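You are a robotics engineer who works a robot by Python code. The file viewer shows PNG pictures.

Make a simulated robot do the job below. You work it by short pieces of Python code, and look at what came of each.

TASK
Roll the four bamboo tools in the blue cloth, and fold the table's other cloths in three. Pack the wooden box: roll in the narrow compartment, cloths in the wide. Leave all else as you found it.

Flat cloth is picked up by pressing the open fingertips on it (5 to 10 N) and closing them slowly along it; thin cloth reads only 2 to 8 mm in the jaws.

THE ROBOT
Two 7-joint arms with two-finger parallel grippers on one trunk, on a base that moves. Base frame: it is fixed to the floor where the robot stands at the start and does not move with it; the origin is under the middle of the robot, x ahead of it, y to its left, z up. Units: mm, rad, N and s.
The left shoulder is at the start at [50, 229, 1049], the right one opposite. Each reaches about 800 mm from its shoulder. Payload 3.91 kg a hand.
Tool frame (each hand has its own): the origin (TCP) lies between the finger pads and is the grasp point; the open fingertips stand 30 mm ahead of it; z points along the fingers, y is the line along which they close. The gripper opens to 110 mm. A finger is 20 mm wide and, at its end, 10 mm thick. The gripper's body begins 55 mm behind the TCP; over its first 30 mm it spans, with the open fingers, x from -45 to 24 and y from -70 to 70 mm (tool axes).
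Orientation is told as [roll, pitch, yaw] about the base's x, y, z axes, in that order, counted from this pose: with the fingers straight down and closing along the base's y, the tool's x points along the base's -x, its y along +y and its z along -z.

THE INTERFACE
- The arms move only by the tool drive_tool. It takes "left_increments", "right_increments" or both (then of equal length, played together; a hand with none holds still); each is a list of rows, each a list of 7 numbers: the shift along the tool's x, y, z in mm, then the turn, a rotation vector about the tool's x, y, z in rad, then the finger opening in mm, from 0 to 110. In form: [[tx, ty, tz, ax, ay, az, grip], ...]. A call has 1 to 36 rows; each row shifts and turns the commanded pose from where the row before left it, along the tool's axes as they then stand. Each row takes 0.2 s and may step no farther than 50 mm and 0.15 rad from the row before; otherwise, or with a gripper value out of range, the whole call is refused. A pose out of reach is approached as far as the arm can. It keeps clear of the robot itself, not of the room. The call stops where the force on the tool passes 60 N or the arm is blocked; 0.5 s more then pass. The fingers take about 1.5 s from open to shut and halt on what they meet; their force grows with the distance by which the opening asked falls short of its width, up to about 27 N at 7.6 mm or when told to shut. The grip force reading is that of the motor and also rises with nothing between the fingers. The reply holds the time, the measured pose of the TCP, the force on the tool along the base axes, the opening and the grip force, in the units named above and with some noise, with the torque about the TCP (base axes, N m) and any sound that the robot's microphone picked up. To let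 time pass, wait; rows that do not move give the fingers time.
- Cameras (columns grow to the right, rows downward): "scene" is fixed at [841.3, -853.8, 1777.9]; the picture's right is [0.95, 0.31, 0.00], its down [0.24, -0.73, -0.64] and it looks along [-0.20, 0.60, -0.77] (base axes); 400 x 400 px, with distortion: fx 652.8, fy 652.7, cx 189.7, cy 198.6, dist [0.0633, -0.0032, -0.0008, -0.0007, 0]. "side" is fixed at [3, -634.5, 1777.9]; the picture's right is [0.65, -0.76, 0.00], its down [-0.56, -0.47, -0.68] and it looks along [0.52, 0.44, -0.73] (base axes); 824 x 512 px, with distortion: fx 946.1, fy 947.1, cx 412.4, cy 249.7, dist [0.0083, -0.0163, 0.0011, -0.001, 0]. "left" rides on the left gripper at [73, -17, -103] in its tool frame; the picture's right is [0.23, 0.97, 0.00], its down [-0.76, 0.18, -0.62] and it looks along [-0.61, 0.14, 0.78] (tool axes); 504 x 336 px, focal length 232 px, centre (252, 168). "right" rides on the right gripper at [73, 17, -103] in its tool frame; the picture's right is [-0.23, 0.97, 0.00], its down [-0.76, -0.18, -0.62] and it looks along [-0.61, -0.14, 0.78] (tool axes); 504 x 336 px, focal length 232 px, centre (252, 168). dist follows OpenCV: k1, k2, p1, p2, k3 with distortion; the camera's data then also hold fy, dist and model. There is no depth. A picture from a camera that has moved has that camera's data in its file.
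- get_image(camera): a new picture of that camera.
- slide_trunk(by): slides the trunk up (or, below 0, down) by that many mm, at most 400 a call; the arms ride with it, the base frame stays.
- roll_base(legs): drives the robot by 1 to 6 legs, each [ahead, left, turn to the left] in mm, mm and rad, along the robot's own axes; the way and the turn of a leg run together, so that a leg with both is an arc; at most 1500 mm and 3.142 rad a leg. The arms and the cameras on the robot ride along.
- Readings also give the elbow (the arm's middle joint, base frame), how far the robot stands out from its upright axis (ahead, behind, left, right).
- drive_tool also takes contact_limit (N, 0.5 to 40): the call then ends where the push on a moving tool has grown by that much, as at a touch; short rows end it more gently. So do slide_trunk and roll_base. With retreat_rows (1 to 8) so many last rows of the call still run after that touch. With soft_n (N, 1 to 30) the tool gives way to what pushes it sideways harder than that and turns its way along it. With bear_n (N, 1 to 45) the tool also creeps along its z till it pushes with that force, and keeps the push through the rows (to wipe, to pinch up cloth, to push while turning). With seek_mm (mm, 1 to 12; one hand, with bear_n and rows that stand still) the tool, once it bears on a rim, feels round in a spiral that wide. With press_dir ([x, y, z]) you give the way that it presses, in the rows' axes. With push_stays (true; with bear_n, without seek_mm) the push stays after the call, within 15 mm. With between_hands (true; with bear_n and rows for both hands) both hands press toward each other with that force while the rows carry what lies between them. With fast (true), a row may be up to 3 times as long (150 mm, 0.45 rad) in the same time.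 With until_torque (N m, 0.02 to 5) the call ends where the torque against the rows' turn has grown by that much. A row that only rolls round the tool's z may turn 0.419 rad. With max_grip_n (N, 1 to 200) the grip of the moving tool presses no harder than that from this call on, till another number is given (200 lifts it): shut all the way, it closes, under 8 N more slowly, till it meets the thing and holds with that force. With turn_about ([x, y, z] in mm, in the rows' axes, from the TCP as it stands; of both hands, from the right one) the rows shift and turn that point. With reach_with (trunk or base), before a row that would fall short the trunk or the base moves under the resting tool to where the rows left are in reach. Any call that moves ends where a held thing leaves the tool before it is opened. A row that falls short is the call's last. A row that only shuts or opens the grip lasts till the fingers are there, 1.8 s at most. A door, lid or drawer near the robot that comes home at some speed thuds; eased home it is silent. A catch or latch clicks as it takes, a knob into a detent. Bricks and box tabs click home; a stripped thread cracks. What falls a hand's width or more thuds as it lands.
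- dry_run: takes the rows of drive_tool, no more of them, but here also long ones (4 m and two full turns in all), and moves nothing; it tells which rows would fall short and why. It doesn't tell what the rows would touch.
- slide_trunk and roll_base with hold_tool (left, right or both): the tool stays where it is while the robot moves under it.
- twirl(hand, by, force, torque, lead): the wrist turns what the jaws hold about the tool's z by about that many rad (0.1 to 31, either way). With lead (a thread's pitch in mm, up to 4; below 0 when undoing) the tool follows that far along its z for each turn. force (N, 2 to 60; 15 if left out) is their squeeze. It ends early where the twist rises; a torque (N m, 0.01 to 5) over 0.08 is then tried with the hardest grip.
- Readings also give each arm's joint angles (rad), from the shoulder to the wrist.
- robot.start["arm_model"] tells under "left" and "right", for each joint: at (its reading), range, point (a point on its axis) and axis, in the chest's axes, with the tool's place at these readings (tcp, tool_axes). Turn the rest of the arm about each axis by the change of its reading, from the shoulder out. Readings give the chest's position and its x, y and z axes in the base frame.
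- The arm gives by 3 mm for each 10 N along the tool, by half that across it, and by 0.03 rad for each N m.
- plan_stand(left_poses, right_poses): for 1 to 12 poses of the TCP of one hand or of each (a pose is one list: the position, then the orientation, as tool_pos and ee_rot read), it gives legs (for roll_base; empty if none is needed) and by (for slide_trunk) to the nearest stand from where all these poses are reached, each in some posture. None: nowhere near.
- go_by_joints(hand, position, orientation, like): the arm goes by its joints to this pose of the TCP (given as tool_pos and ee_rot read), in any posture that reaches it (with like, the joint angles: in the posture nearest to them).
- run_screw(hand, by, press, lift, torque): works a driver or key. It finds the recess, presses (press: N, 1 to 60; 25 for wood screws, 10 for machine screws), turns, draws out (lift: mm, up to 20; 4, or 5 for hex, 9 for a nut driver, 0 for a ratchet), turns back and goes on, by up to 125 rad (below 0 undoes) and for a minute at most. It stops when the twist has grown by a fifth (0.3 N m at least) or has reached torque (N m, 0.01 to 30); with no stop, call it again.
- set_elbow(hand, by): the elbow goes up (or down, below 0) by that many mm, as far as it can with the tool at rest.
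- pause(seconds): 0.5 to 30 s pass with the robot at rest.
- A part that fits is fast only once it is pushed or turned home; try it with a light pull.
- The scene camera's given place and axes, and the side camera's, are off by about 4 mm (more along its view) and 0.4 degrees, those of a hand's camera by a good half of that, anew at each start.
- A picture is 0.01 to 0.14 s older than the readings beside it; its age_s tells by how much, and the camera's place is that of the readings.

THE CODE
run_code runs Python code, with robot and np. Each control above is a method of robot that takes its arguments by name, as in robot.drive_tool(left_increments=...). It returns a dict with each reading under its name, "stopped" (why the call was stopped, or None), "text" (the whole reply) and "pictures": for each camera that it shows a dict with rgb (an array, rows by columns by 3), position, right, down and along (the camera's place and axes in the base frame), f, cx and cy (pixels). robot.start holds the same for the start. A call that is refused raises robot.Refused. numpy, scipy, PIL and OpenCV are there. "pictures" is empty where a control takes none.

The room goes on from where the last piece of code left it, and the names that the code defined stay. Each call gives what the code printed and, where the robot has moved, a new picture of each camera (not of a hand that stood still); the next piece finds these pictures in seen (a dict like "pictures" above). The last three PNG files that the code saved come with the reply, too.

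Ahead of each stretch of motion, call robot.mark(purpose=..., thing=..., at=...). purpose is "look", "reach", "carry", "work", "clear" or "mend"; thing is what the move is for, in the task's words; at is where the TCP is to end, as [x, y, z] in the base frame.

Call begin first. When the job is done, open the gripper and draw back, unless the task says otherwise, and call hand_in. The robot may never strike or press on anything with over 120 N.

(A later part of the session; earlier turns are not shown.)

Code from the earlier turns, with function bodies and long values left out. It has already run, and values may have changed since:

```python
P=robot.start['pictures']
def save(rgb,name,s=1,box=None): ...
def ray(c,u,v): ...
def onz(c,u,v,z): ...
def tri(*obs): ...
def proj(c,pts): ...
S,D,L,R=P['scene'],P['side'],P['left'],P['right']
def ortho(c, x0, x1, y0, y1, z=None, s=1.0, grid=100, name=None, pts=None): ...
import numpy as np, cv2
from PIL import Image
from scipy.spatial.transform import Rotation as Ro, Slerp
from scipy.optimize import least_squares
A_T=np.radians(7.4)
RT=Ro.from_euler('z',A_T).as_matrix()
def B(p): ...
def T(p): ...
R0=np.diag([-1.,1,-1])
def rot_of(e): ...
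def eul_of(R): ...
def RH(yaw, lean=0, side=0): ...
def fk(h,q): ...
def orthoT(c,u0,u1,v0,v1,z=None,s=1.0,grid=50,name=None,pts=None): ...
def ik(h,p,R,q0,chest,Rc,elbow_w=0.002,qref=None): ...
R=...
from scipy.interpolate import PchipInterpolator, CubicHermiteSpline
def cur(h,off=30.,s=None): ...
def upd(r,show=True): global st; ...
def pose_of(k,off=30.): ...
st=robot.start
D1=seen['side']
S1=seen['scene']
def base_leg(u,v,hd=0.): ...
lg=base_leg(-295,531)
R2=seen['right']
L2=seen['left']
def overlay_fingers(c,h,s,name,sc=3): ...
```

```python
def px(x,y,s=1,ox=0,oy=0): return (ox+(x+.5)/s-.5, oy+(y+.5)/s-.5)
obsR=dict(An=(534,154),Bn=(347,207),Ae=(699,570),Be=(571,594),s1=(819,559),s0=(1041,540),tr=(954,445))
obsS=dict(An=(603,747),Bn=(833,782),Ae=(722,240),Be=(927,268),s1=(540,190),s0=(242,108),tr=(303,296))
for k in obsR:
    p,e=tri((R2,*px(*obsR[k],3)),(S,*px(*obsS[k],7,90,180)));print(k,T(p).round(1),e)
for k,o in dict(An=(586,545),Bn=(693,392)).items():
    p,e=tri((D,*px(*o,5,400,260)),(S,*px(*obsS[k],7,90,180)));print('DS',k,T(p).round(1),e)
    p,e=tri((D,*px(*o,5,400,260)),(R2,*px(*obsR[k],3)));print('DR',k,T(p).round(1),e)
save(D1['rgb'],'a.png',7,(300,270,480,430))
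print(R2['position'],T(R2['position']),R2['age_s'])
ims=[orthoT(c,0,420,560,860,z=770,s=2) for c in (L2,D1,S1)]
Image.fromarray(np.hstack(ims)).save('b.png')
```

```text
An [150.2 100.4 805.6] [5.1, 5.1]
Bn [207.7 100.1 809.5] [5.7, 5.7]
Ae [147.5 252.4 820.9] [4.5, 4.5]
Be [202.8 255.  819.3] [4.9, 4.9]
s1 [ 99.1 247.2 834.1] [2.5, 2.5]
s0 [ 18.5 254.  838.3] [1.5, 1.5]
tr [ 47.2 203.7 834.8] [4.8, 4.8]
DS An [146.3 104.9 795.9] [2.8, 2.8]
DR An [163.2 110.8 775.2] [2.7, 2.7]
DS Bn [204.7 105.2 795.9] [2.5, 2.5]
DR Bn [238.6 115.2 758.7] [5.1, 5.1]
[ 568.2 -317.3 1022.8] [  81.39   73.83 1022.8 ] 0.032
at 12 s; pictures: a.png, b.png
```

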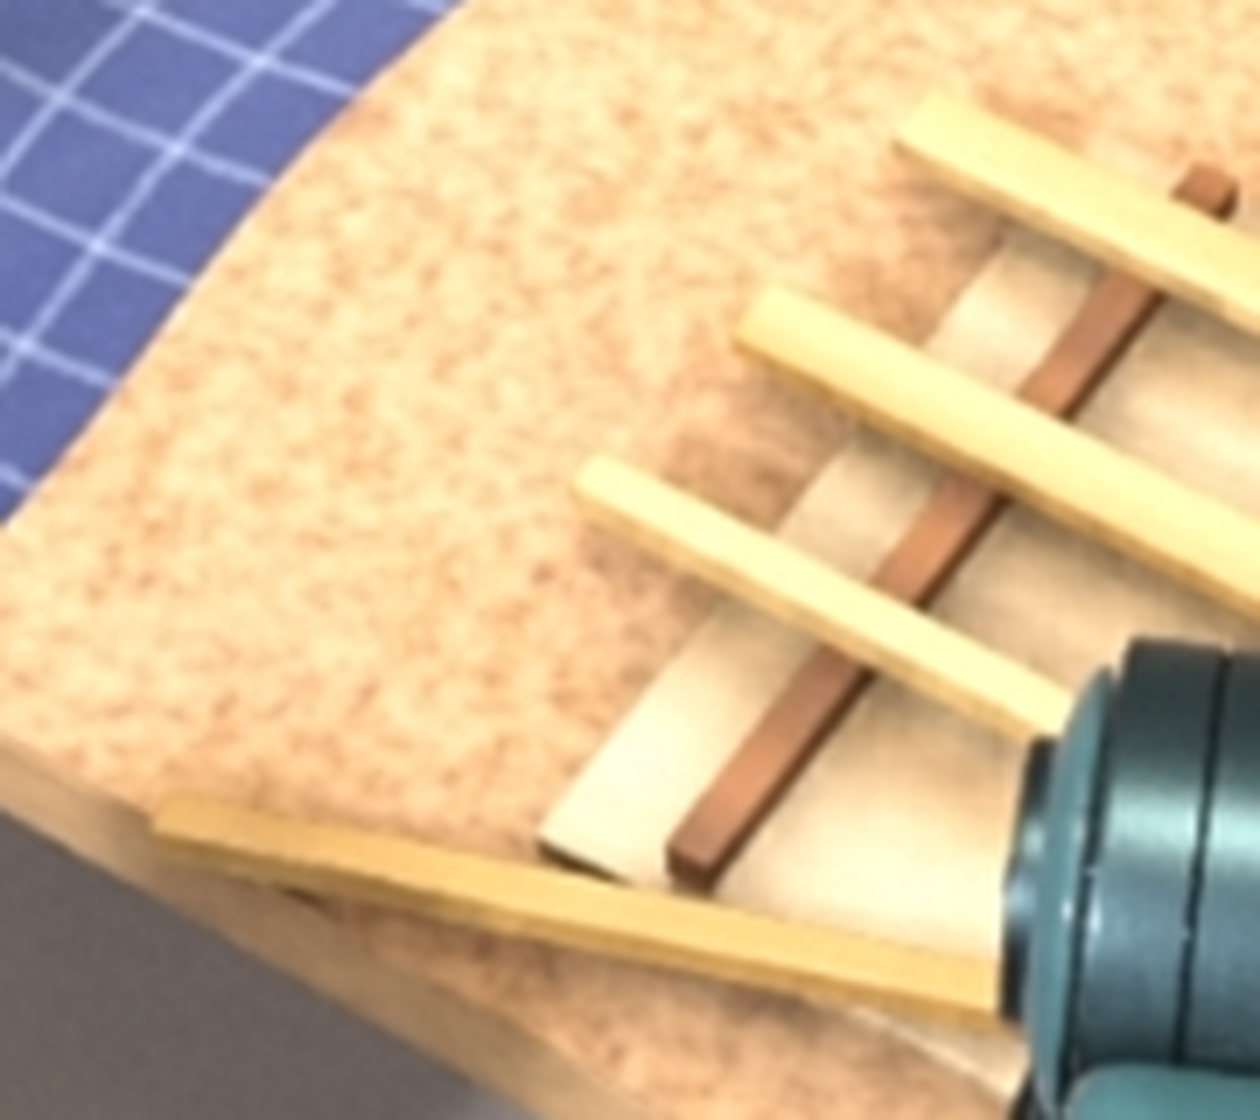

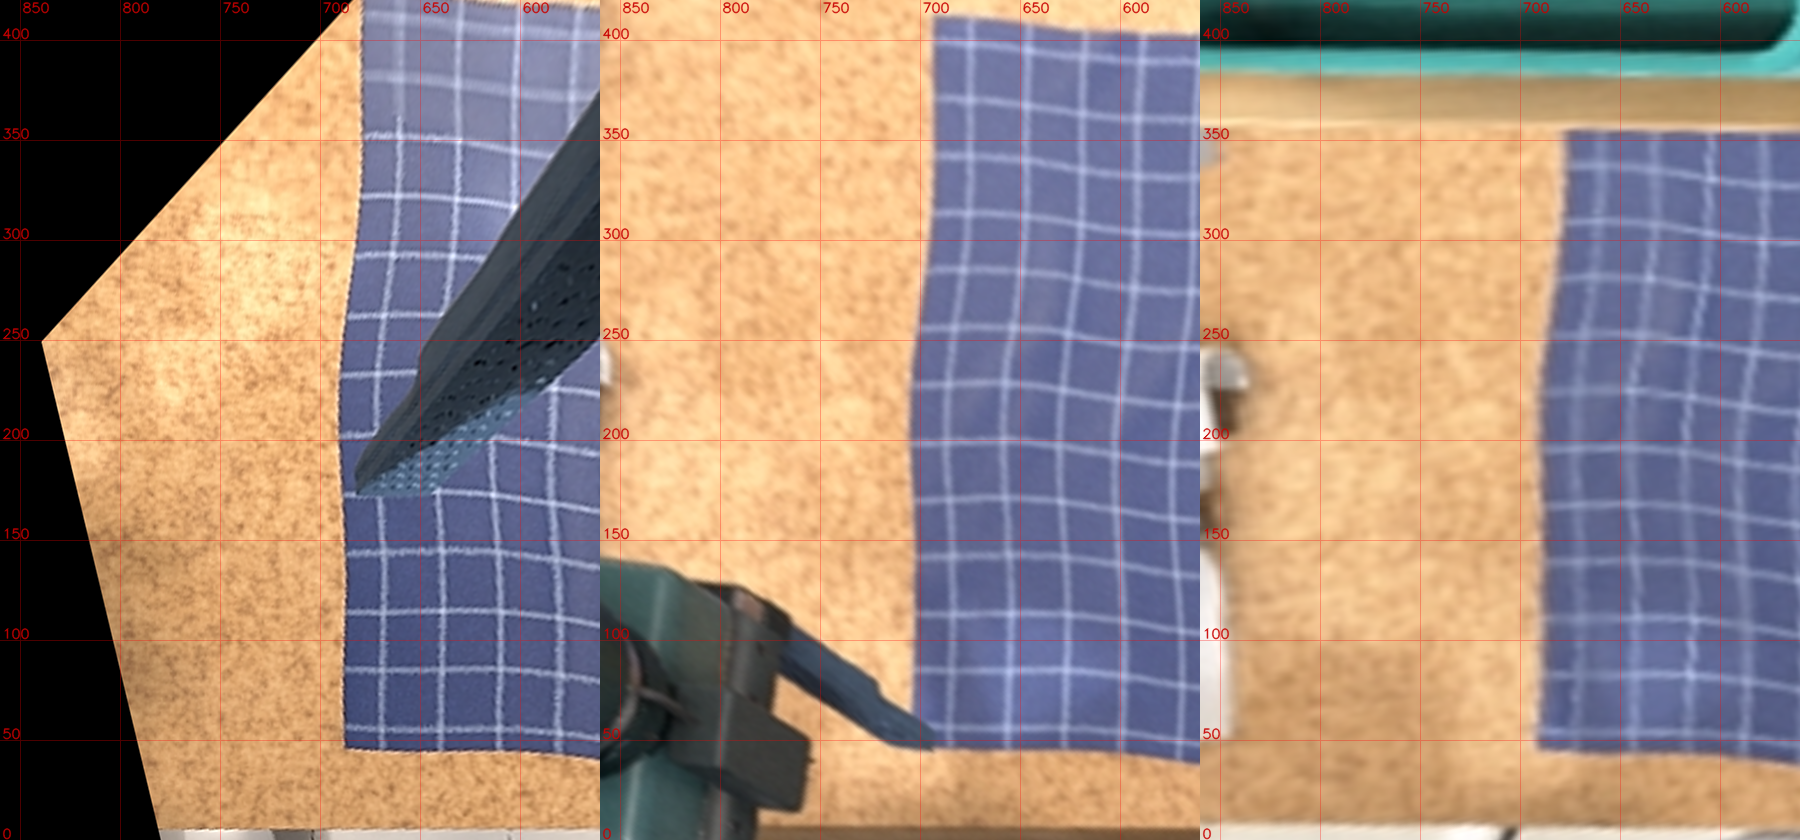

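```python
def hp(im):
    g=cv2.cvtColor(im,cv2.COLOR_RGB2GRAY).astype(np.float32); g=np.log(g+10)
    return cv2.GaussianBlur(g,(0,0),1.6)-cv2.GaussianBlur(g,(0,0),7)
def match(ca,cb,z,win=28,sr=24,step=30,thr=.55):
    u0,u1,v0,v1=0,620,0,1120
    a=orthoT(ca,u0,u1,v0,v1,z=z,grid=0);b=orthoT(cb,u0,u1,v0,v1,z=z,grid=0)
    def ok(im):
        hsv=cv2.cvtColor(cv2.GaussianBlur(im,(0,0),2),cv2.COLOR_RGB2HSV)
        return ((hsv[...,0]>5)&(hsv[...,0]<25)&(hsv[...,1]>40)&(hsv[...,2]>110))
    ma,mb=ok(a),ok(b); A,Bq=hp(a),hp(b); out=[]
    for r in range(win,620-win,step):
        for c in range(win,1120-win,step):
            u,v=u1-r,v1-c
            if u<275 and v<335: continue
            if ma[r-win:r+win,c-win:c+win].mean()<.99 or mb[r-win:r+win,c-win:c+win].mean()<.9: continue
            r0,c0=max(0,r-win-sr),max(0,c-win-sr)
            m=cv2.matchTemplate(Bq[r0:r+win+sr,c0:c+win+sr],A[r-win:r+win,c-win:c+win],cv2.TM_CCOEFF_NORMED)
            _,mx,_,(cc,rr)=cv2.minMaxLoc(m)
            if mx<thr: continue
            out.append((u,v,u1-(r0+rr+win),v1-(c0+cc+win),mx))
    return np.array(out)
cams=dict(D=D1,S=S1,L0=L,L2=L2,R2=R2,R0=R)
M={}
for k in ('S','L0','L2','R2','R0'):
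    m=match(cams[k],D1,777,thr=.45);M[k]=m
    print(k,len(m))
    if len(m): print(np.c_[m[:,:2],m[:,2:4]-m[:,:2],m[:,4]][::max(1,len(m)//10)])
```

```text
S 50
[[472.   312.     0.    13.     0.64]
 [352.   762.    -1.    20.     0.49]
 [322.   762.    -2.    20.     0.93]
 [322.   132.    -1.     9.     0.86]
 [292.   942.    -3.    24.     0.88]
 [292.   792.    -2.    20.     0.93]
 [292.   252.    -1.    10.     0.97]
 [292.   102.    -1.     9.     0.97]
 [262.   732.    -3.    18.     0.95]
 [202.   762.    -3.    19.     0.92]]
L0 13
[[292.   942.     0.     0.     0.8 ]
 [292.   912.     0.     0.     0.92]
 [292.   882.     0.     0.     0.93]
 [232.   822.     0.     0.     0.84]
 [232.   792.     0.     1.     0.45]
 [202.   822.     0.     0.     0.87]
 [202.   792.     0.     1.     0.94]
 [202.   762.     1.     0.     0.49]
 [172.   822.     1.     1.     0.83]
 [172.   792.     0.     1.     0.91]
 [172.   762.     0.     1.     0.95]
 [172.   732.     0.     1.     0.78]
 [142.   732.     1.     1.     0.8 ]]
L2 13
[[472.   552.   -10.     5.     0.54]
 [442.   582.    -9.     5.     0.92]
 [292.   732.    -5.     4.     0.61]
 [262.   762.    -5.     4.     0.49]
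 [262.   732.    -5.     4.     0.93]
 [232.   792.    -5.     4.     0.46]
 [232.   762.    -4.     4.     0.86]
 [232.   732.    -4.     4.     0.91]
 [202.   762.    -4.     4.     0.89]
 [202.   732.    -4.     4.     0.92]
 [172.   762.    -3.     4.     0.93]
 [172.   732.    -4.     5.     0.93]
 [142.   732.    -3.     4.     0.53]]
R2 6
[[322.   192.   -19.    -5.     0.76]
 [322.   162.   -19.    -3.     0.82]
 [322.   132.   -19.    -2.     0.81]
 [292.   162.   -17.    -3.     0.86]
 [292.   132.   -17.    -2.     0.87]
 [292.   102.   -17.     0.     0.86]]
Traceback (most recent call last):
  File "code13", line 26, in <module>
    m=match(cams[k],D1,777,thr=.45);M[k]=m
  File "code13", line 7, in match
    a=orthoT(ca,u0,u1,v0,v1,z=z,grid=0);b=orthoT(cb,u0,u1,v0,v1,z=z,grid=0)
  File "code5", line 42, in orthoT
    uv=proj(c,B(np.stack([X.ravel(),Y.ravel(),np.full(X.size,z)],1))).astype(np.float32)
       ~~~~^^^^^^^^^^^^^^^^^^^^^^^^^^^^^^^^^^^^^^^^^^^^^^^^^^^^^^^^^^
  File "code2", line 19, in proj
    pts=np.atleast_2d(np.array(pts,float))-np.array(c['position'])
                                                    ~^^^^^^^^^^^^
IndexError: only integers, slices (`:`), ellipsis (`...`), numpy.newaxis (`None`) and integer or boolean arrays are valid indices
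at 12 s; pictures: none, as the robot has not moved
```

```python
cams=dict(D=D1,S=S1,L0=P['left'],L2=L2,R2=R2,R0=P['right'])
def corr(c,x):
    c=dict(c);Q=Ro.from_rotvec(np.radians(x[3:6])).as_matrix()
    c['position']=np.array(c['position'])+x[:3]
    for k in ('right','down','along'): c[k]=Q@np.array(c[k])
    return c
pl=[]
for k in ('S','L0','L2','R2'):
    for m in M[k]:
        if m[4]>.7 and abs(m[3]-m[1])<24: pl.append({k:proj(cams[k],B([m[0],m[1],777]))[0],'D':proj(D1,B([m[2],m[3],777]))[0]})
pl.append(dict(L0=px(492,99,3),S=px(457,527,3),R0=px(1309,222,3),D=(301,344)))
pl.append(dict(L0=px(1287,201,3),S=px(553,229,3),D=px(250,490,2),L2=(243.3,107.5)))
pl.append(dict(D=px(571,232,2),L2=(501,171.5)))
pl.append(dict(S=px(245,998,3),D=px(1068,1015,2),R0=px(611,374,3)))
fp={k:dict(R2=px(*obsR[k],3),S=px(*obsS[k],7,90,180)) for k in obsR}
fp['An']['D']=px(586,545,5,400,260);fp['Bn']['D']=px(693,392,5,400,260)
for k,o in dict(Ae=(752,310),Be=(912,115),s1=(585,467),s0=(162,808),tr=(541,836)).items(): fp[k]['D']=px(*o,7,300,270)
fp['s1']['L0']=px(246,238,3);fp['Ae']['L0']=px(276,350,3);fp['s0']['R0']=px(1166,200,3);fp['tr']['L0']=px(128,42,3)
fp['s0r']=dict(S=px(262,857,7,90,180),D=px(624,838,5,400,260),R0=px(738,483,3))
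fp['s1r']=dict(S=px(328,1020,7,90,180),D=px(814,845,5,400,260),R0=px(692,531,3))
fp['Ah']=dict(S=px(540,1043,7,90,180),D=px(885,695,5,400,260))
fp['Bh']=dict(S=px(777,1082,7,90,180),D=px(983,535,5,400,260))
names=list(cams);keys=list(fp)
def unpack(x):
    cs={n:corr(cams[n],x[6*i:6*i+6]) for i,n in enumerate(names)};o=6*len(names)
    return cs,x[o],x[o+1:].reshape(-1,3)
def res(x):
    cs,z,pts=unpack(x);r=[]
    for i,n in enumerate(names):
        r+=list(x[6*i:6*i+3]/(4 if n in 'DS' else 3.5));r+=list(x[6*i+3:6*i+6]/(.35 if n in 'DS' else .4))
    for o in pl:
        ps=np.array([onz(cs[n],*uv,z) for n,uv in o.items()]);r+=list(((ps-ps.mean(0))[:,:2]/.7).ravel())
    for k,p in zip(keys,pts):
        for n,uv in fp[k].items():
            oo,d=ray(cs[n],*uv);e=p-oo;r+=list((e-d*(e@d))/1.0)
    return np.array(r)
x0=np.r_[np.zeros(6*len(names)),775,np.array([tri(*[(cams[n],*uv) for n,uv in fp[k].items()])[0] for k in keys]).ravel()]
sol=least_squares(res,x0,loss='soft_l1');cs,z,pts=unpack(sol.x)
print('z',z,'cost',sol.cost,len(sol.fun))
for i,n in enumerate(names): print(n,sol.x[6*i:6*i+6])
for k,p in zip(keys,pts): print(k,T(p).round(1),tri(*[(cs[n],*uv) for n,uv in fp[k].items()])[1])
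```

```text
z 780.1387313494424 cost 43.98362456852008 439
D [ 2.51  0.92  0.52 -0.13 -0.07  0.06]
S [-1.48 -1.98  1.53  0.44 -0.23  0.29]
L0 [ 0.64  0.33  0.62 -0.12 -0.07 -0.15]
L2 [-1.45 -1.35 -0.15  0.19  0.02 -0.28]
R2 [-3.94  0.74 -4.54 -0.19  0.83 -0.41]
R0 [ 4.5   0.91  0.86 -0.11 -0.08  0.98]
An [146.1 104.2 804.2] [0.3, 0.2, 0.1]
Bn [204.2 104.7 804.6] [0.3, 0.5, 0.5]
Ae [144.9 269.  804. ] [0.5, 0.3, 0.3, 0.4]
Be [201.8 269.  805.4] [1.0, 0.6, 0.6]
s1 [ 94.6 273.8 806.1] [1.0, 1.6, 0.7, 0.6]
s0 [  0.2 299.7 790.2] [0.7, 1.0, 1.4, 1.6]
tr [ 33.9 242.3 786.1] [0.8, 1.0, 0.4, 1.1]
s0r [ 72.3  53.1 812.3] [0.3, 1.4, 1.3]
s1r [ 98.1  13.5 811.6] [1.2, 2.9, 2.3]
Ah [148.1  21.7 802.4] [0.2, 0.2]
Bh [205.3  22.5 802.3] [0.3, 0.3]
at 12 s; pictures: none, as the robot has not moved
```

```python
ZT=780.
CAL={'side':sol.x[0:6].copy(),'scene':sol.x[6:12].copy()}
def cam(n,c=None):
    c=c or seen[n]
    return corr(c,CAL[n]) if n in CAL else c
lib3=r'''
GR={'left':110.,'right':110.}; CMD={}
def state_of(p,R,off):
    l,sd,y=Ro.from_matrix(RT.T@R@R0).as_euler('YXZ',degrees=True)
    return np.r_[T(p+R[:,2]*off),y,l,-sd]
def start_pose(h):
    pm,Rm=np.array(st[h+'_tool_pos']),rot_of(st[h+'_ee_rot'])
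    if h in CMD:
        p,R=CMD[h]
        if np.linalg.norm(p-pm)<4 and np.linalg.norm(Ro.from_matrix(R@Rm.T).as_rotvec())<.03: return p,R
    return pm,Rm
def plan(h,keys,off=30.):
    """keys: (rows,[u,v,z,yaw,lean,side],grip); None entries keep the value before"""
    p,R=start_pose(h); s0=state_of(p,R,off); ts=[0];S_=[s0];G=[GR[h]]
    for k in keys:
        n,s=k[0],k[1]; g=k[2] if len(k)>2 and k[2] is not None else G[-1]
        s=list(s or [])+[None]*6
        s=np.array([S_[-1][i] if s[i] is None else s[i] for i in range(6)],float)
        if len(S_)==1: S_[0][3]+=360*np.round((s[3]-S_[0][3])/360)
        ts.append(ts[-1]+n);S_.append(s);G.append(g)
    ts=np.array(ts,float);S_=np.array(S_)
    dv=PchipInterpolator(ts,S_).derivative()(ts);dv[0]=0;dv[-1]=0
    sp=CubicHermiteSpline(ts,S_,dv);rows=[];poses=[]
    for t in range(1,int(ts[-1])+1):
        p1,R1=pose_of(sp(t),off)
        d=R.T@(p1-p);w=Ro.from_matrix(R.T@R1).as_rotvec()
        if np.linalg.norm(d)<1e-6: d*=0
        if np.linalg.norm(w)<1e-8: w*=0
        rows.append([*map(float,d),*map(float,w),float(np.clip(np.interp(t,ts,G),0,110))]);p,R=p1,R1;poses.append((p,R))
    return rows,poses
def go(left=None,right=None,off=30.,dry=False,show=True,**kw):
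    a={};ps={}
    for h,k in (('left',left),('right',right)):
        if k: a[h+'_increments'],ps[h]=plan(h,k,off)
    for n,rows in a.items():
        A=np.array(rows);md,mw=np.linalg.norm(A[:,:3],axis=1).max(),np.linalg.norm(A[:,3:6],axis=1).max()
        if dry or md>50 or mw>.15: print(n,len(rows),'rows, max step',round(md,1),round(mw,3))
    if dry:
        r=robot.dry_run(**a);print(r['text']);return r
    r=robot.drive_tool(**a,**kw)
    for h in ps:
        GR[h]=a[h+'_increments'][-1][6]
        if r['stopped'] or 'bear_n' in kw or 'soft_n' in kw: CMD.pop(h,None)
        else: CMD[h]=ps[h][-1]
    return upd(r,show)
def mark(purpose,thing,at,z_off=30):
    robot.mark(purpose=purpose,thing=thing,at=[float(x) for x in B([at[0],at[1],at[2]+z_off])])
'''
open('lib2.py','w').write(lib3); exec(lib3)
mark('reach','bamboo stick',[101,146,800])
r=go(right=[(6,[101,146,822,90,0,0],40)])
r=go(right=[(4,[101,146,799],40)],contact_limit=4)
```

```text
l tip [ 48.8 726.6 889.8 -89.7  -0.1   0.2 110. ] F [ 0.2  0.4 -0.2] g 0.0 q [ 1.53  0.94 -1.3   2.24  1.7  -1.77 -0.27] el [ -50. 1005. 1047.]
r tip [101.7 145.8 822.1  90.2   0.1   0.   40.1] F [-0.2 -0.2  0.3] g 0.0 q [ 1.33  1.38 -1.33  1.92  1.53 -1.6  -1.02] el [-165.    6. 1036.]
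t 13.8 base [-298.  535.] 0.3 chest z 1050.4
  >> right joints allow a turn about the tool's z of: [4.014, -1.92]
l tip [ 48.8 726.6 889.8 -89.7  -0.1   0.2 110. ] F [0.  0.3 0. ] g 0.0 q [ 1.53  0.94 -1.3   2.24  1.7  -1.77 -0.27] el [ -50. 1005. 1047.]
r tip [101.6 145.7 799.   90.2   0.1   0.   40.1] F [-0.4  0.3  0. ] g 0.1 q [ 1.28  1.37 -1.35  1.92  1.5  -1.53 -1.02] el [-165.    6. 1032.]
t 15.2 base [-298.  535.] 0.3 chest z 1050.4
  >> right joints allow a turn about the tool's z of: [4.014, -1.92]
at 15 s; pictures: scene, right, side
```

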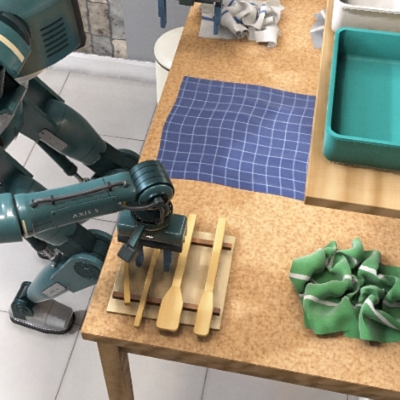

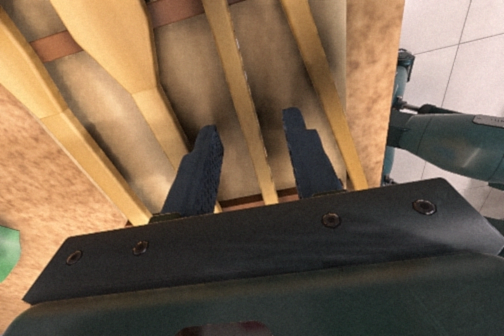

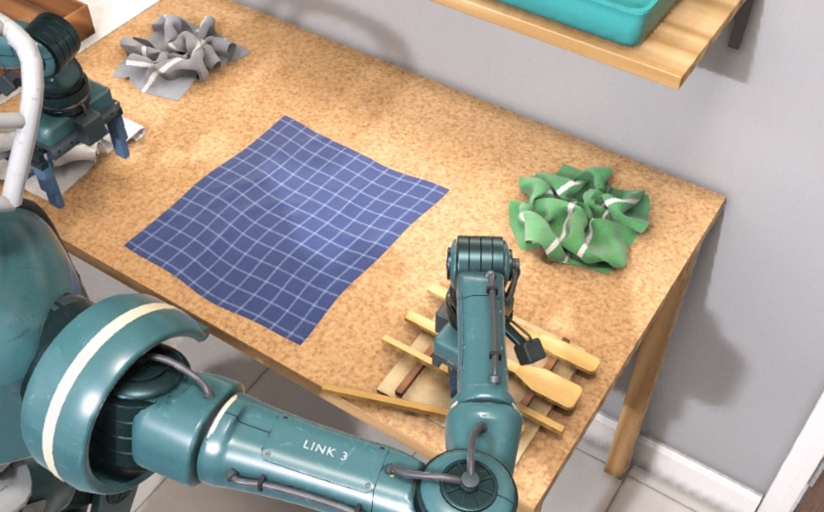

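```python
R3=seen['right']
overlay_fingers(R3,'right',st,'a.png')
orthoT(cam('side'),0,450,330,750,z=781,s=2,name='b.png')
```

```text
at 15 s; pictures: a.png, b.png
```

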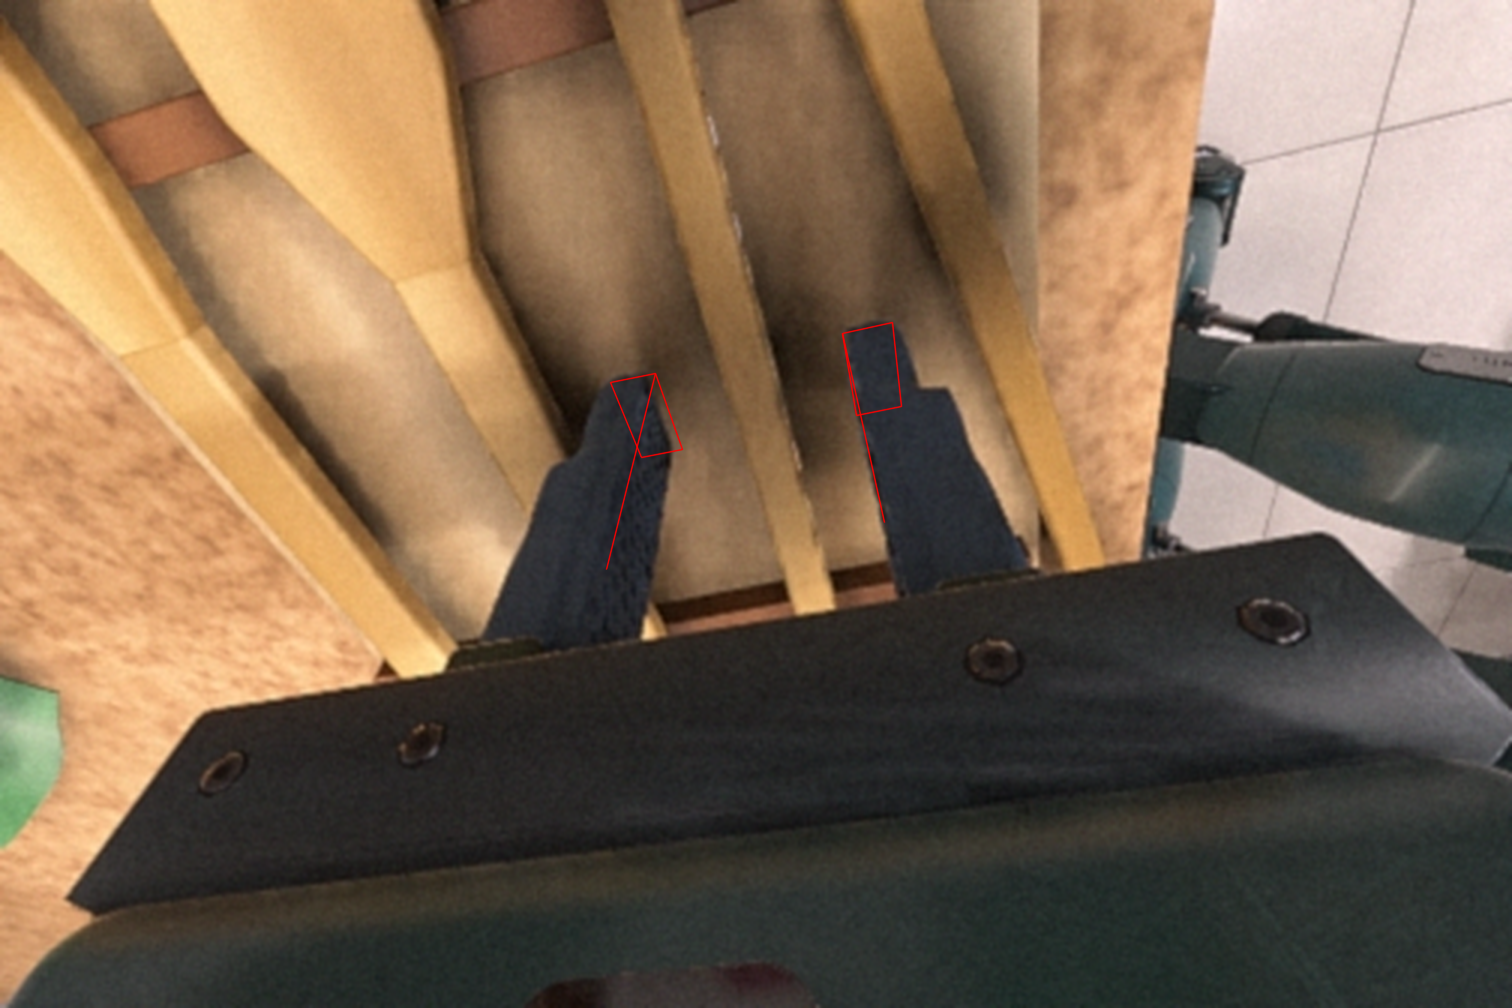

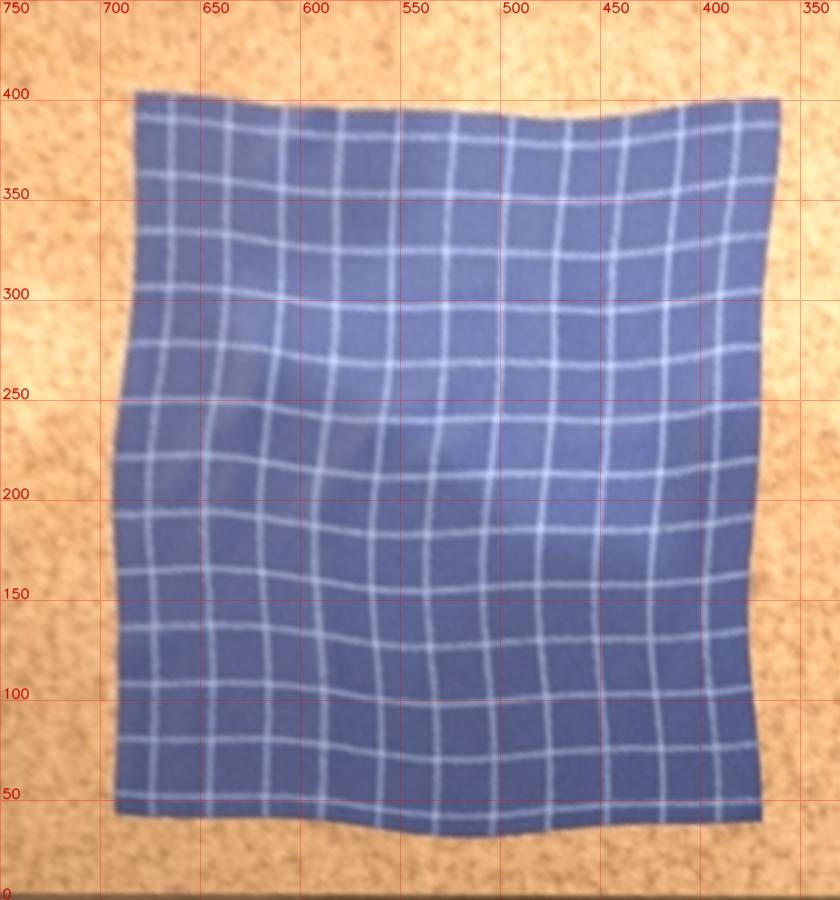

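```python
for k,o in dict(An=(434,271),Bn=(151,345)).items():
    p,e=tri((R2,*px(*obsR[k],3)),(R3,*px(*o,3)));print(k,T(p).round(1),e)
r=go(right=[(1,None,0)],show=False)
print(r['right_opening'],r['right_gripper_force'])
if 4<r['right_opening']<14:
    mark('carry','bamboo stick',[165,535,785])
    r=go(right=[(4,[103,156,840]),(8,[155,470,845]),(5,[165,535,797])])
    r=go(right=[(6,[165,535,778])],contact_limit=3)
```

```text
An [155.7 105.  800.2] [0.2, 0.2]
Bn [215.  105.2 804.8] [0.2, 0.2]
8.8 27.2
right_increments 17 rows, max step 53.9 0.0
Traceback (most recent call last):
  File "code17", line 8, in <module>
    r=go(right=[(4,[103,156,840]),(8,[155,470,845]),(5,[165,535,797])])
Refused: row 8 steps farther than a row can; nothing moved
at 16 s; pictures: scene, right, side
```

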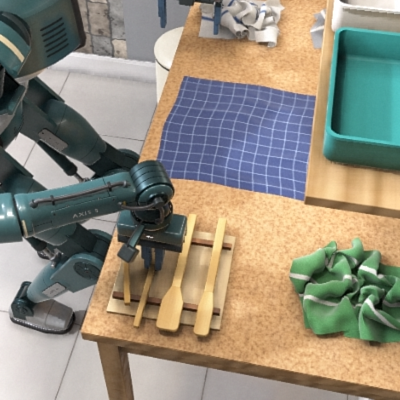

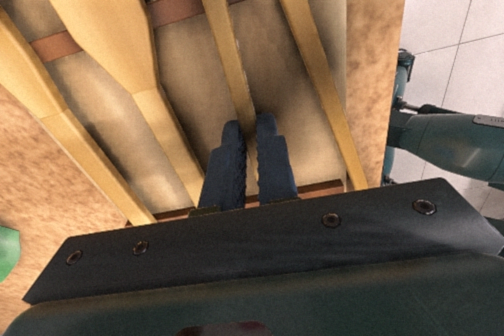

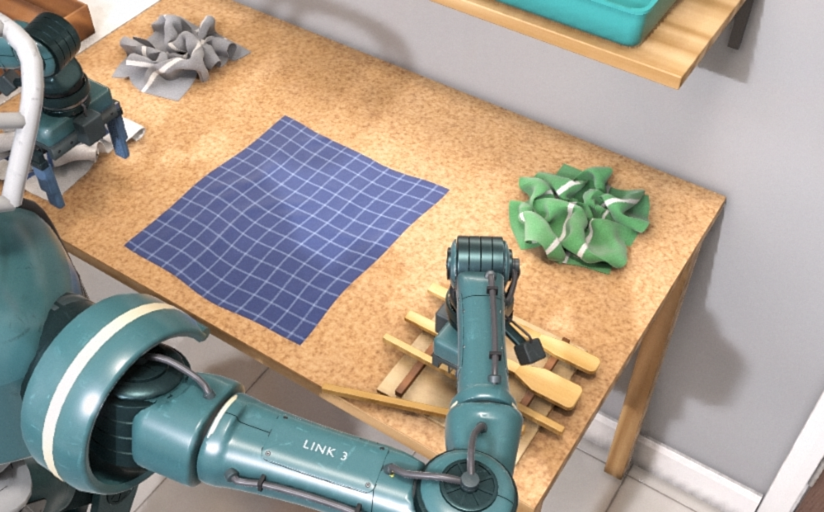

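```python
mark('carry','bamboo stick',[165,535,785])
r=go(right=[(4,[103,160,840]),(9,[155,470,845]),(5,[165,535,797])],show=False)
r=go(right=[(5,[165,535,778])],contact_limit=3)
```

```text
STOPPED: stopped in row 5 (right hand): the force on the tool changed by as much as was asked; the commanded pose now lies on the row's line, as far along as the tool got
l tip [ 48.8 726.6 889.7 -89.7  -0.1   0.2 110. ] F [-0.1  0.   0.3] g 0.0 q [ 1.52  0.94 -1.3   2.24  1.7  -1.77 -0.27] el [ -50. 1005. 1047.]
r tip [165.8 535.  783.4  90.1  -0.2  -0.1   8.8] F [-0.4 -0.2  0.8] g 26.9 q [ 1.37  0.24 -1.46  1.51  1.37 -1.62 -0.31] el [ 56. 255. 993.]
t 22.1 base [-298.  535.] 0.3 chest z 1050.9
  >> right joints allow a turn about the tool's z of: [3.491, -2.618]
  >> stopped in row 5 (right hand): the force on the tool changed by as much as was asked; the commanded pose now lies on the row's line, as far along as the tool got
at 22 s; pictures: scene, right, side
```

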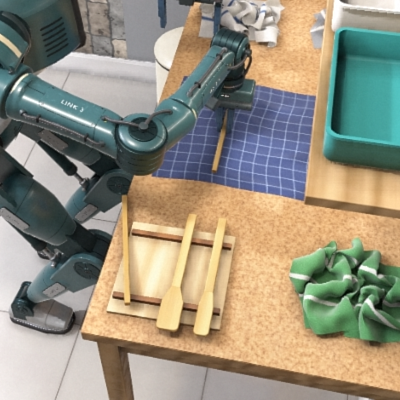

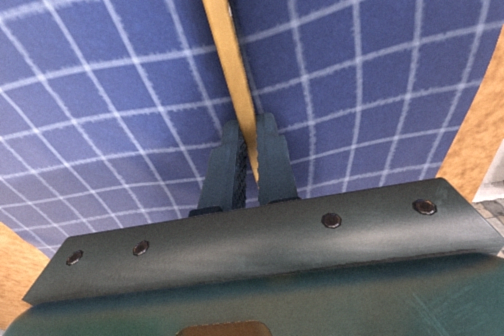

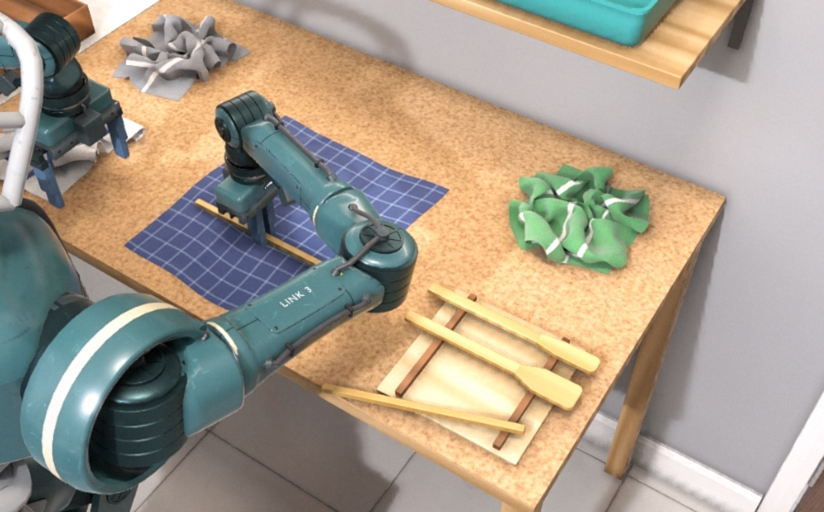

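```python
known_extra=('right joints allow','left joints allow','stopped in row')
src=open('lib1.py').read().replace("'stands out','chest ')","'stands out','chest ','right joints allow','left joints allow','stopped in row')").replace("st=None; CMD={}\n","")
open('lib1.py','w').write(src); exec(src)
mark('clear','bamboo stick',[165,535,783])
r=go(right=[(1,None,26)],show=False)
mark('reach','bamboo stick',[43,176,796])
r=go(right=[(4,[163,528,835],30),(9,[60,225,850,104,-1,4],36),(5,[43,176,822,106.3,-1.4,4.7],36)])
R4=seen['right'] if False else robot.get_image(camera='right')['pictures']['right']
orthoT(R4,-30,130,90,290,z=803,s=4,grid=10,name='a.png')
```

```text
l tip [ 48.9 726.6 889.8 -89.7  -0.1   0.2 110. ] F [ 0.2 -0.1  0. ] g 0.0 q [ 1.52  0.94 -1.3   2.24  1.7  -1.77 -0.27] el [ -50. 1005. 1048.]
r tip [ 42.2 175.8 822.7 106.4  -1.3   4.9  34.9] F [-0.3 -0.3 -0.1] g 0.1 q [ 1.29  1.47 -1.31  2.24  1.46 -1.62 -1.08] el [-192.   -0. 1042.]
t 26.7 base [-298.  535.] 0.3 chest z 1051.0
at 27 s; pictures: scene, right, side, a.png
```

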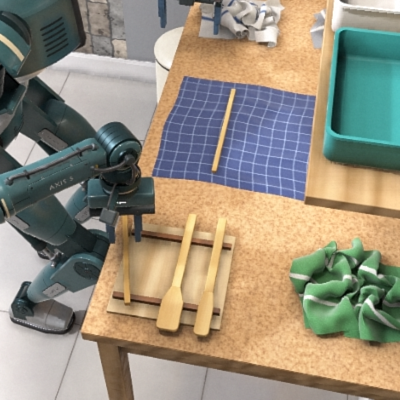

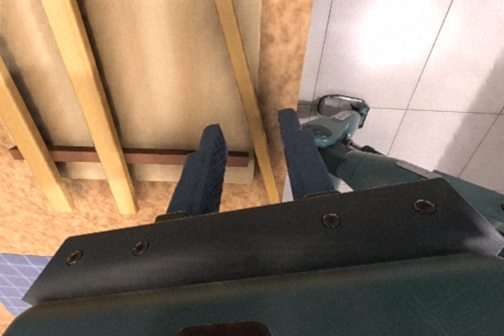

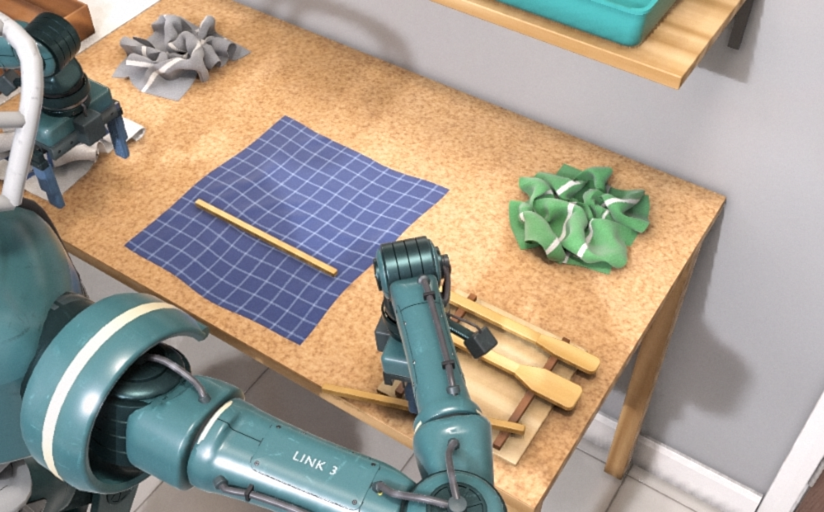

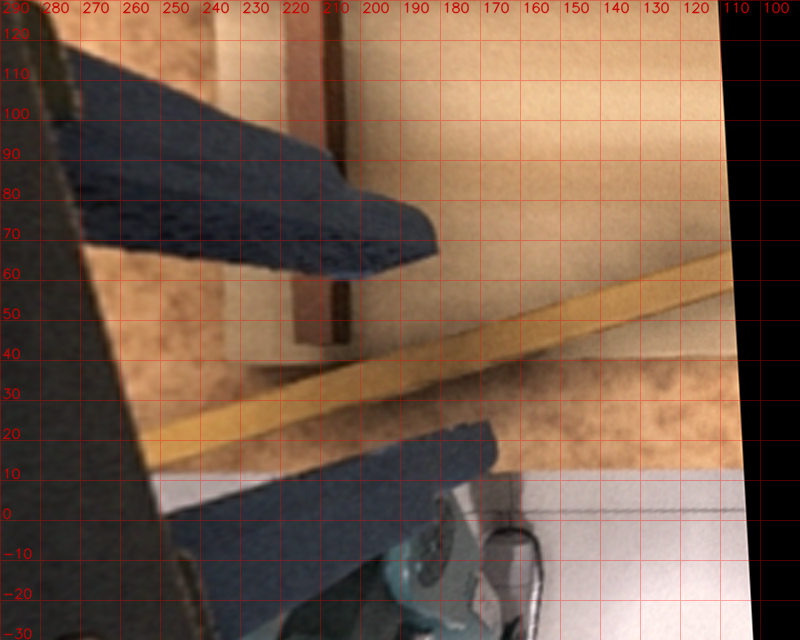

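```python
r=go(right=[(4,[43,176,796])],contact_limit=3,show=False)
r=go(right=[(1,None,0)]);
if 4<r['right_opening']<14:
    mark('carry','bamboo stick',[153,534,793])
    r=go(right=[(4,[50,186,838,104,-1,4]),(9,[143,475,843,91,0,0.5]),(6,[153,534,796,90,0,0])])
R5=robot.get_image(camera='right')['pictures']['right']
save(R5['rgb'],'a.png',2.5)
```

```text
l tip [ 48.8 726.6 889.8 -89.7  -0.1   0.2 110. ] F [ 0.   0.  -0.2] g 0.1 q [ 1.52  0.94 -1.3   2.24  1.7  -1.77 -0.27] el [ -50. 1005. 1048.]
r tip [ 42.4 176.  796.1 106.3  -1.2   5.    8.8] F [-0.1 -0.1 -0.2] g 26.9 q [ 1.23  1.46 -1.35  2.23  1.4  -1.55 -1.08] el [-190.    1. 1038.]
t 28.9 base [-298.  535.] 0.3 chest z 1051.0
l tip [ 48.9 726.6 889.8 -89.7  -0.1   0.2 110. ] F [ 0.1  0.1 -0.3] g 0.0 q [ 1.53  0.94 -1.3   2.23  1.7  -1.77 -0.27] el [ -50. 1004. 1047.]
r tip [152.4 533.4 795.1  89.7   0.    0.1   8.8] F [-0.1 -0.3 -0.6] g 26.8 q [ 1.38  0.25 -1.44  1.58  1.38 -1.66 -0.26] el [ 57. 250. 994.]
t 33.1 base [-298.  535.] 0.3 chest z 1050.1
at 33 s; pictures: scene, right, side, a.png
```

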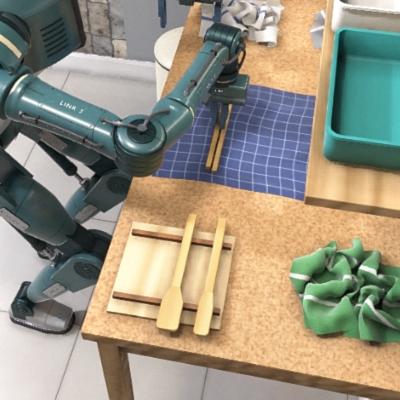

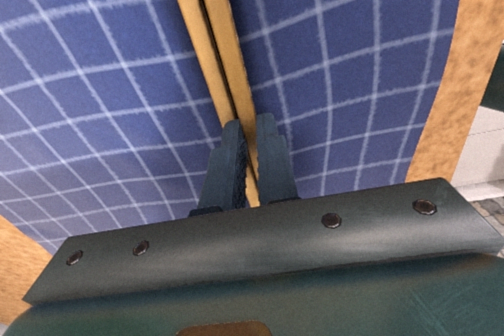

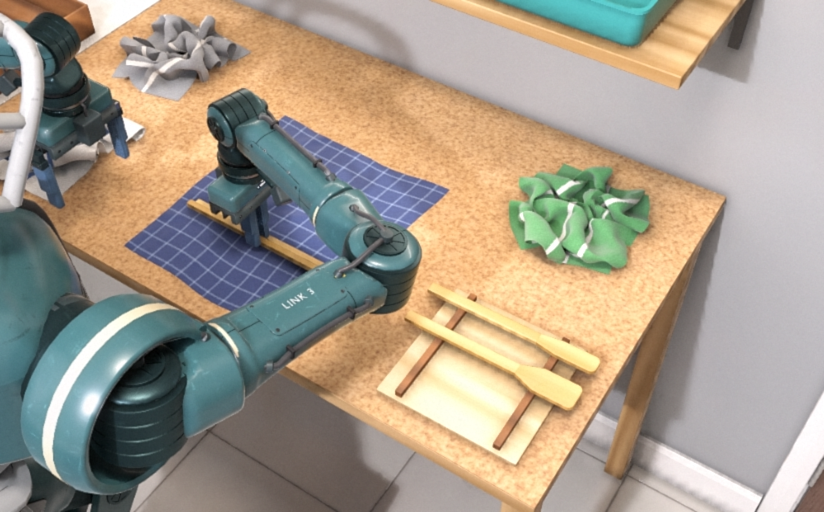

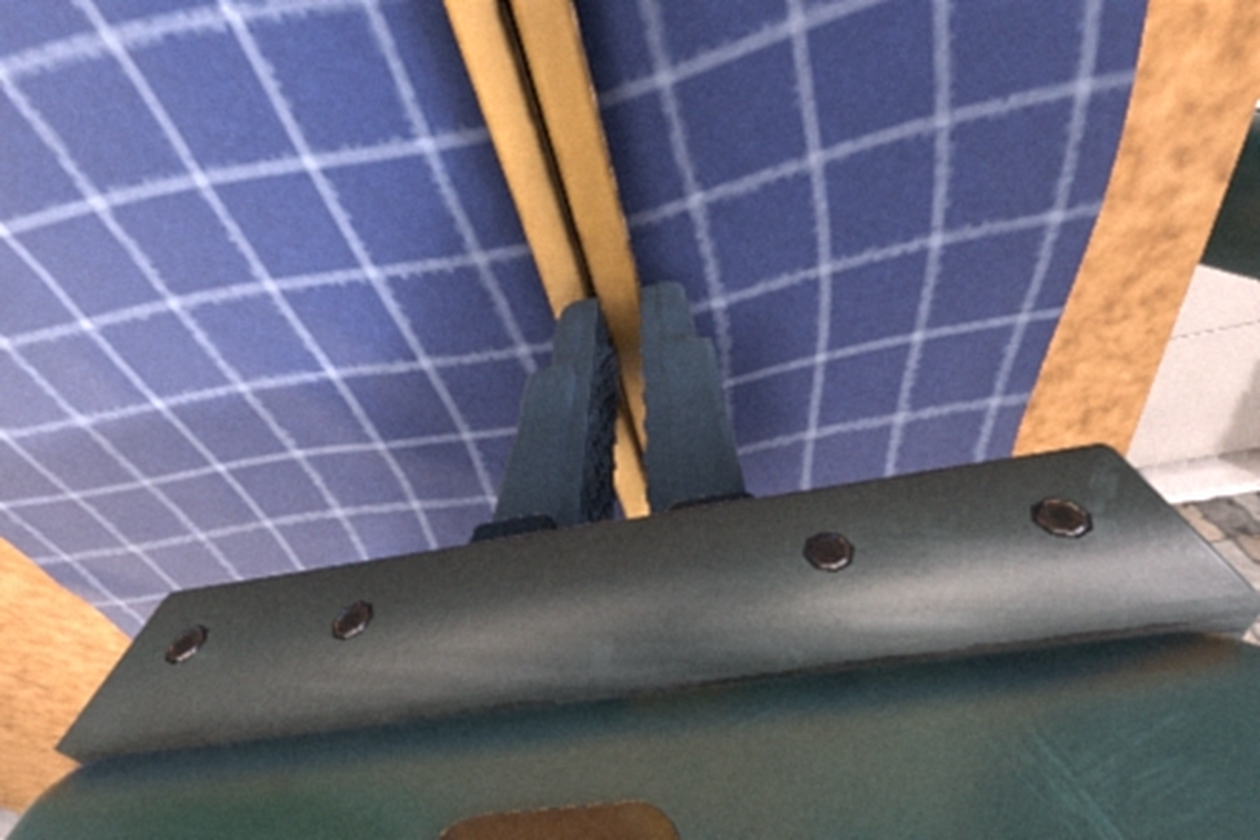

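```python
mark('clear','bamboo stick',[153,534,793])
r=go(right=[(1,[153,534,793.5],0),(1,None,24)],show=False)
mark('reach','wide bamboo spatula',[153,136,796])
r=go(right=[(4,[153,526,835],30),(9,[153,185,850,90.3],42),(5,[153,136,818,90.4],42)],show=False)
R5=robot.get_image(camera='right')['pictures']['right']
orthoT(R5,90,250,60,260,z=805,s=4,grid=10,name='a.png')
upd(st)
orthoT(cam('side',robot.get_image(camera='side')['pictures']['side']),50,250,330,750,z=791,s=3,name='b.png')
```

```text
right_increments 18 rows, max step 52.1 0.001
Traceback (most recent call last):
  File "code21", line 5, in <module>
    r=go(right=[(4,[153,526,835],30),(9,[153,185,850,90.3],42),(5,[153,136,818,90.4],42)],show=False)
Refused: row 9 steps farther than a row can; nothing moved
at 34 s; pictures: scene, right, side
```

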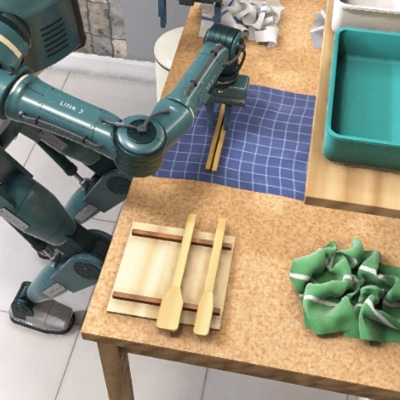

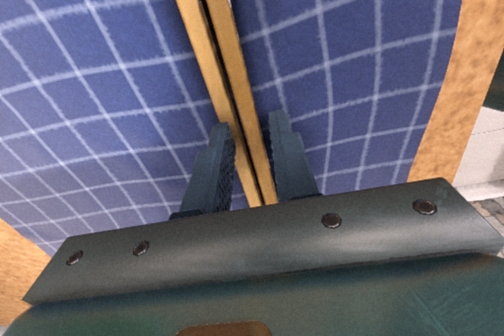

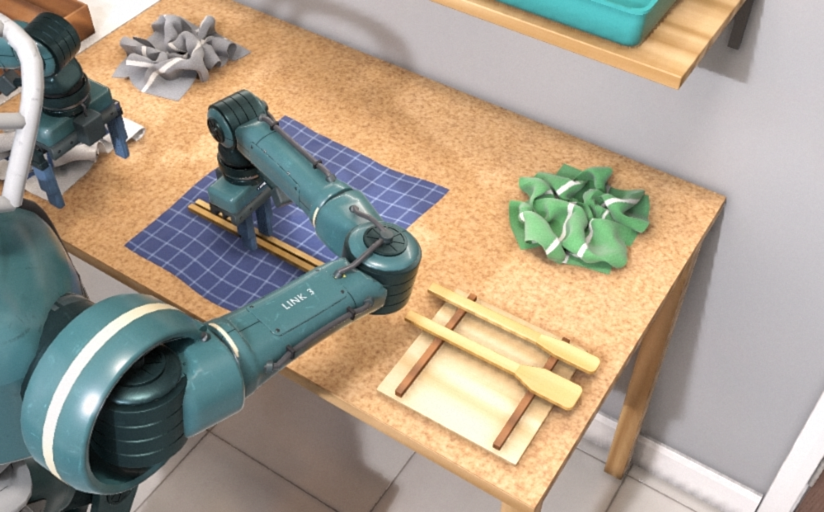

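```python
src=open('lib2.py').read()
src=src.replace("def plan(h,keys,off=30.):","def plan(h,keys,off=30.,N=None):")
src=src.replace("for t in range(1,int(ts[-1])+1):","N=N or int(round(ts[-1]))\n    for t in np.arange(1,N+1)*ts[-1]/N:")
old=src[src.index("    a={};ps={}"):src.index("    if dry:\n")]
new='''    a={};ps={};N=None
    for it in range(30):
        for h,k in (('left',left),('right',right)):
            if k: a[h+'_increments'],ps[h]=plan(h,k,off,N)
        A=np.vstack(list(a.values()));md,mw=np.linalg.norm(A[:,:3],axis=1).max(),np.linalg.norm(A[:,3:6],axis=1).max()
        n=len(list(a.values())[0]);lim=3 if kw.get('fast') else 1
        if md<=48*lim and mw<=.145*lim: break
        N=n+1
    if dry: print(n,'rows, max step',round(md,1),round(mw,3))
'''
src=src.replace(old,new).replace("GR={'left':110.,'right':110.}; CMD={}\n","")
open('lib2.py','w').write(src);exec(src)
mark('reach','wide bamboo spatula',[153,136,796])
r=go(right=[(4,[153,526,835],30),(9,[153,185,850,90.3],42),(5,[153,136,818,90.4],42)])
def pic(n): 
    c=robot.get_image(camera=n)['pictures'][n]; return cam(n,c)
orthoT(pic('right'),90,250,60,260,z=805,s=4,grid=10,name='a.png')
orthoT(pic('side'),50,250,330,750,z=791,s=3,name='b.png')
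```

```text
l tip [ 48.9 726.6 889.8 -89.7  -0.1   0.2 110. ] F [-0.  -0.2 -0.2] g 0.1 q [ 1.53  0.94 -1.3   2.24  1.7  -1.77 -0.27] el [ -50. 1005. 1047.]
r tip [152.3 136.4 817.8  90.3   0.   -0.1  41.2] F [0.1 0.4 0. ] g 0.0 q [ 1.32  1.24 -1.3   1.71  1.5  -1.61 -1.11] el [-126.   20. 1026.]
t 38.0 base [-298.  535.] 0.3 chest z 1050.6
at 38 s; pictures: scene, right, side, a.png, b.png
```

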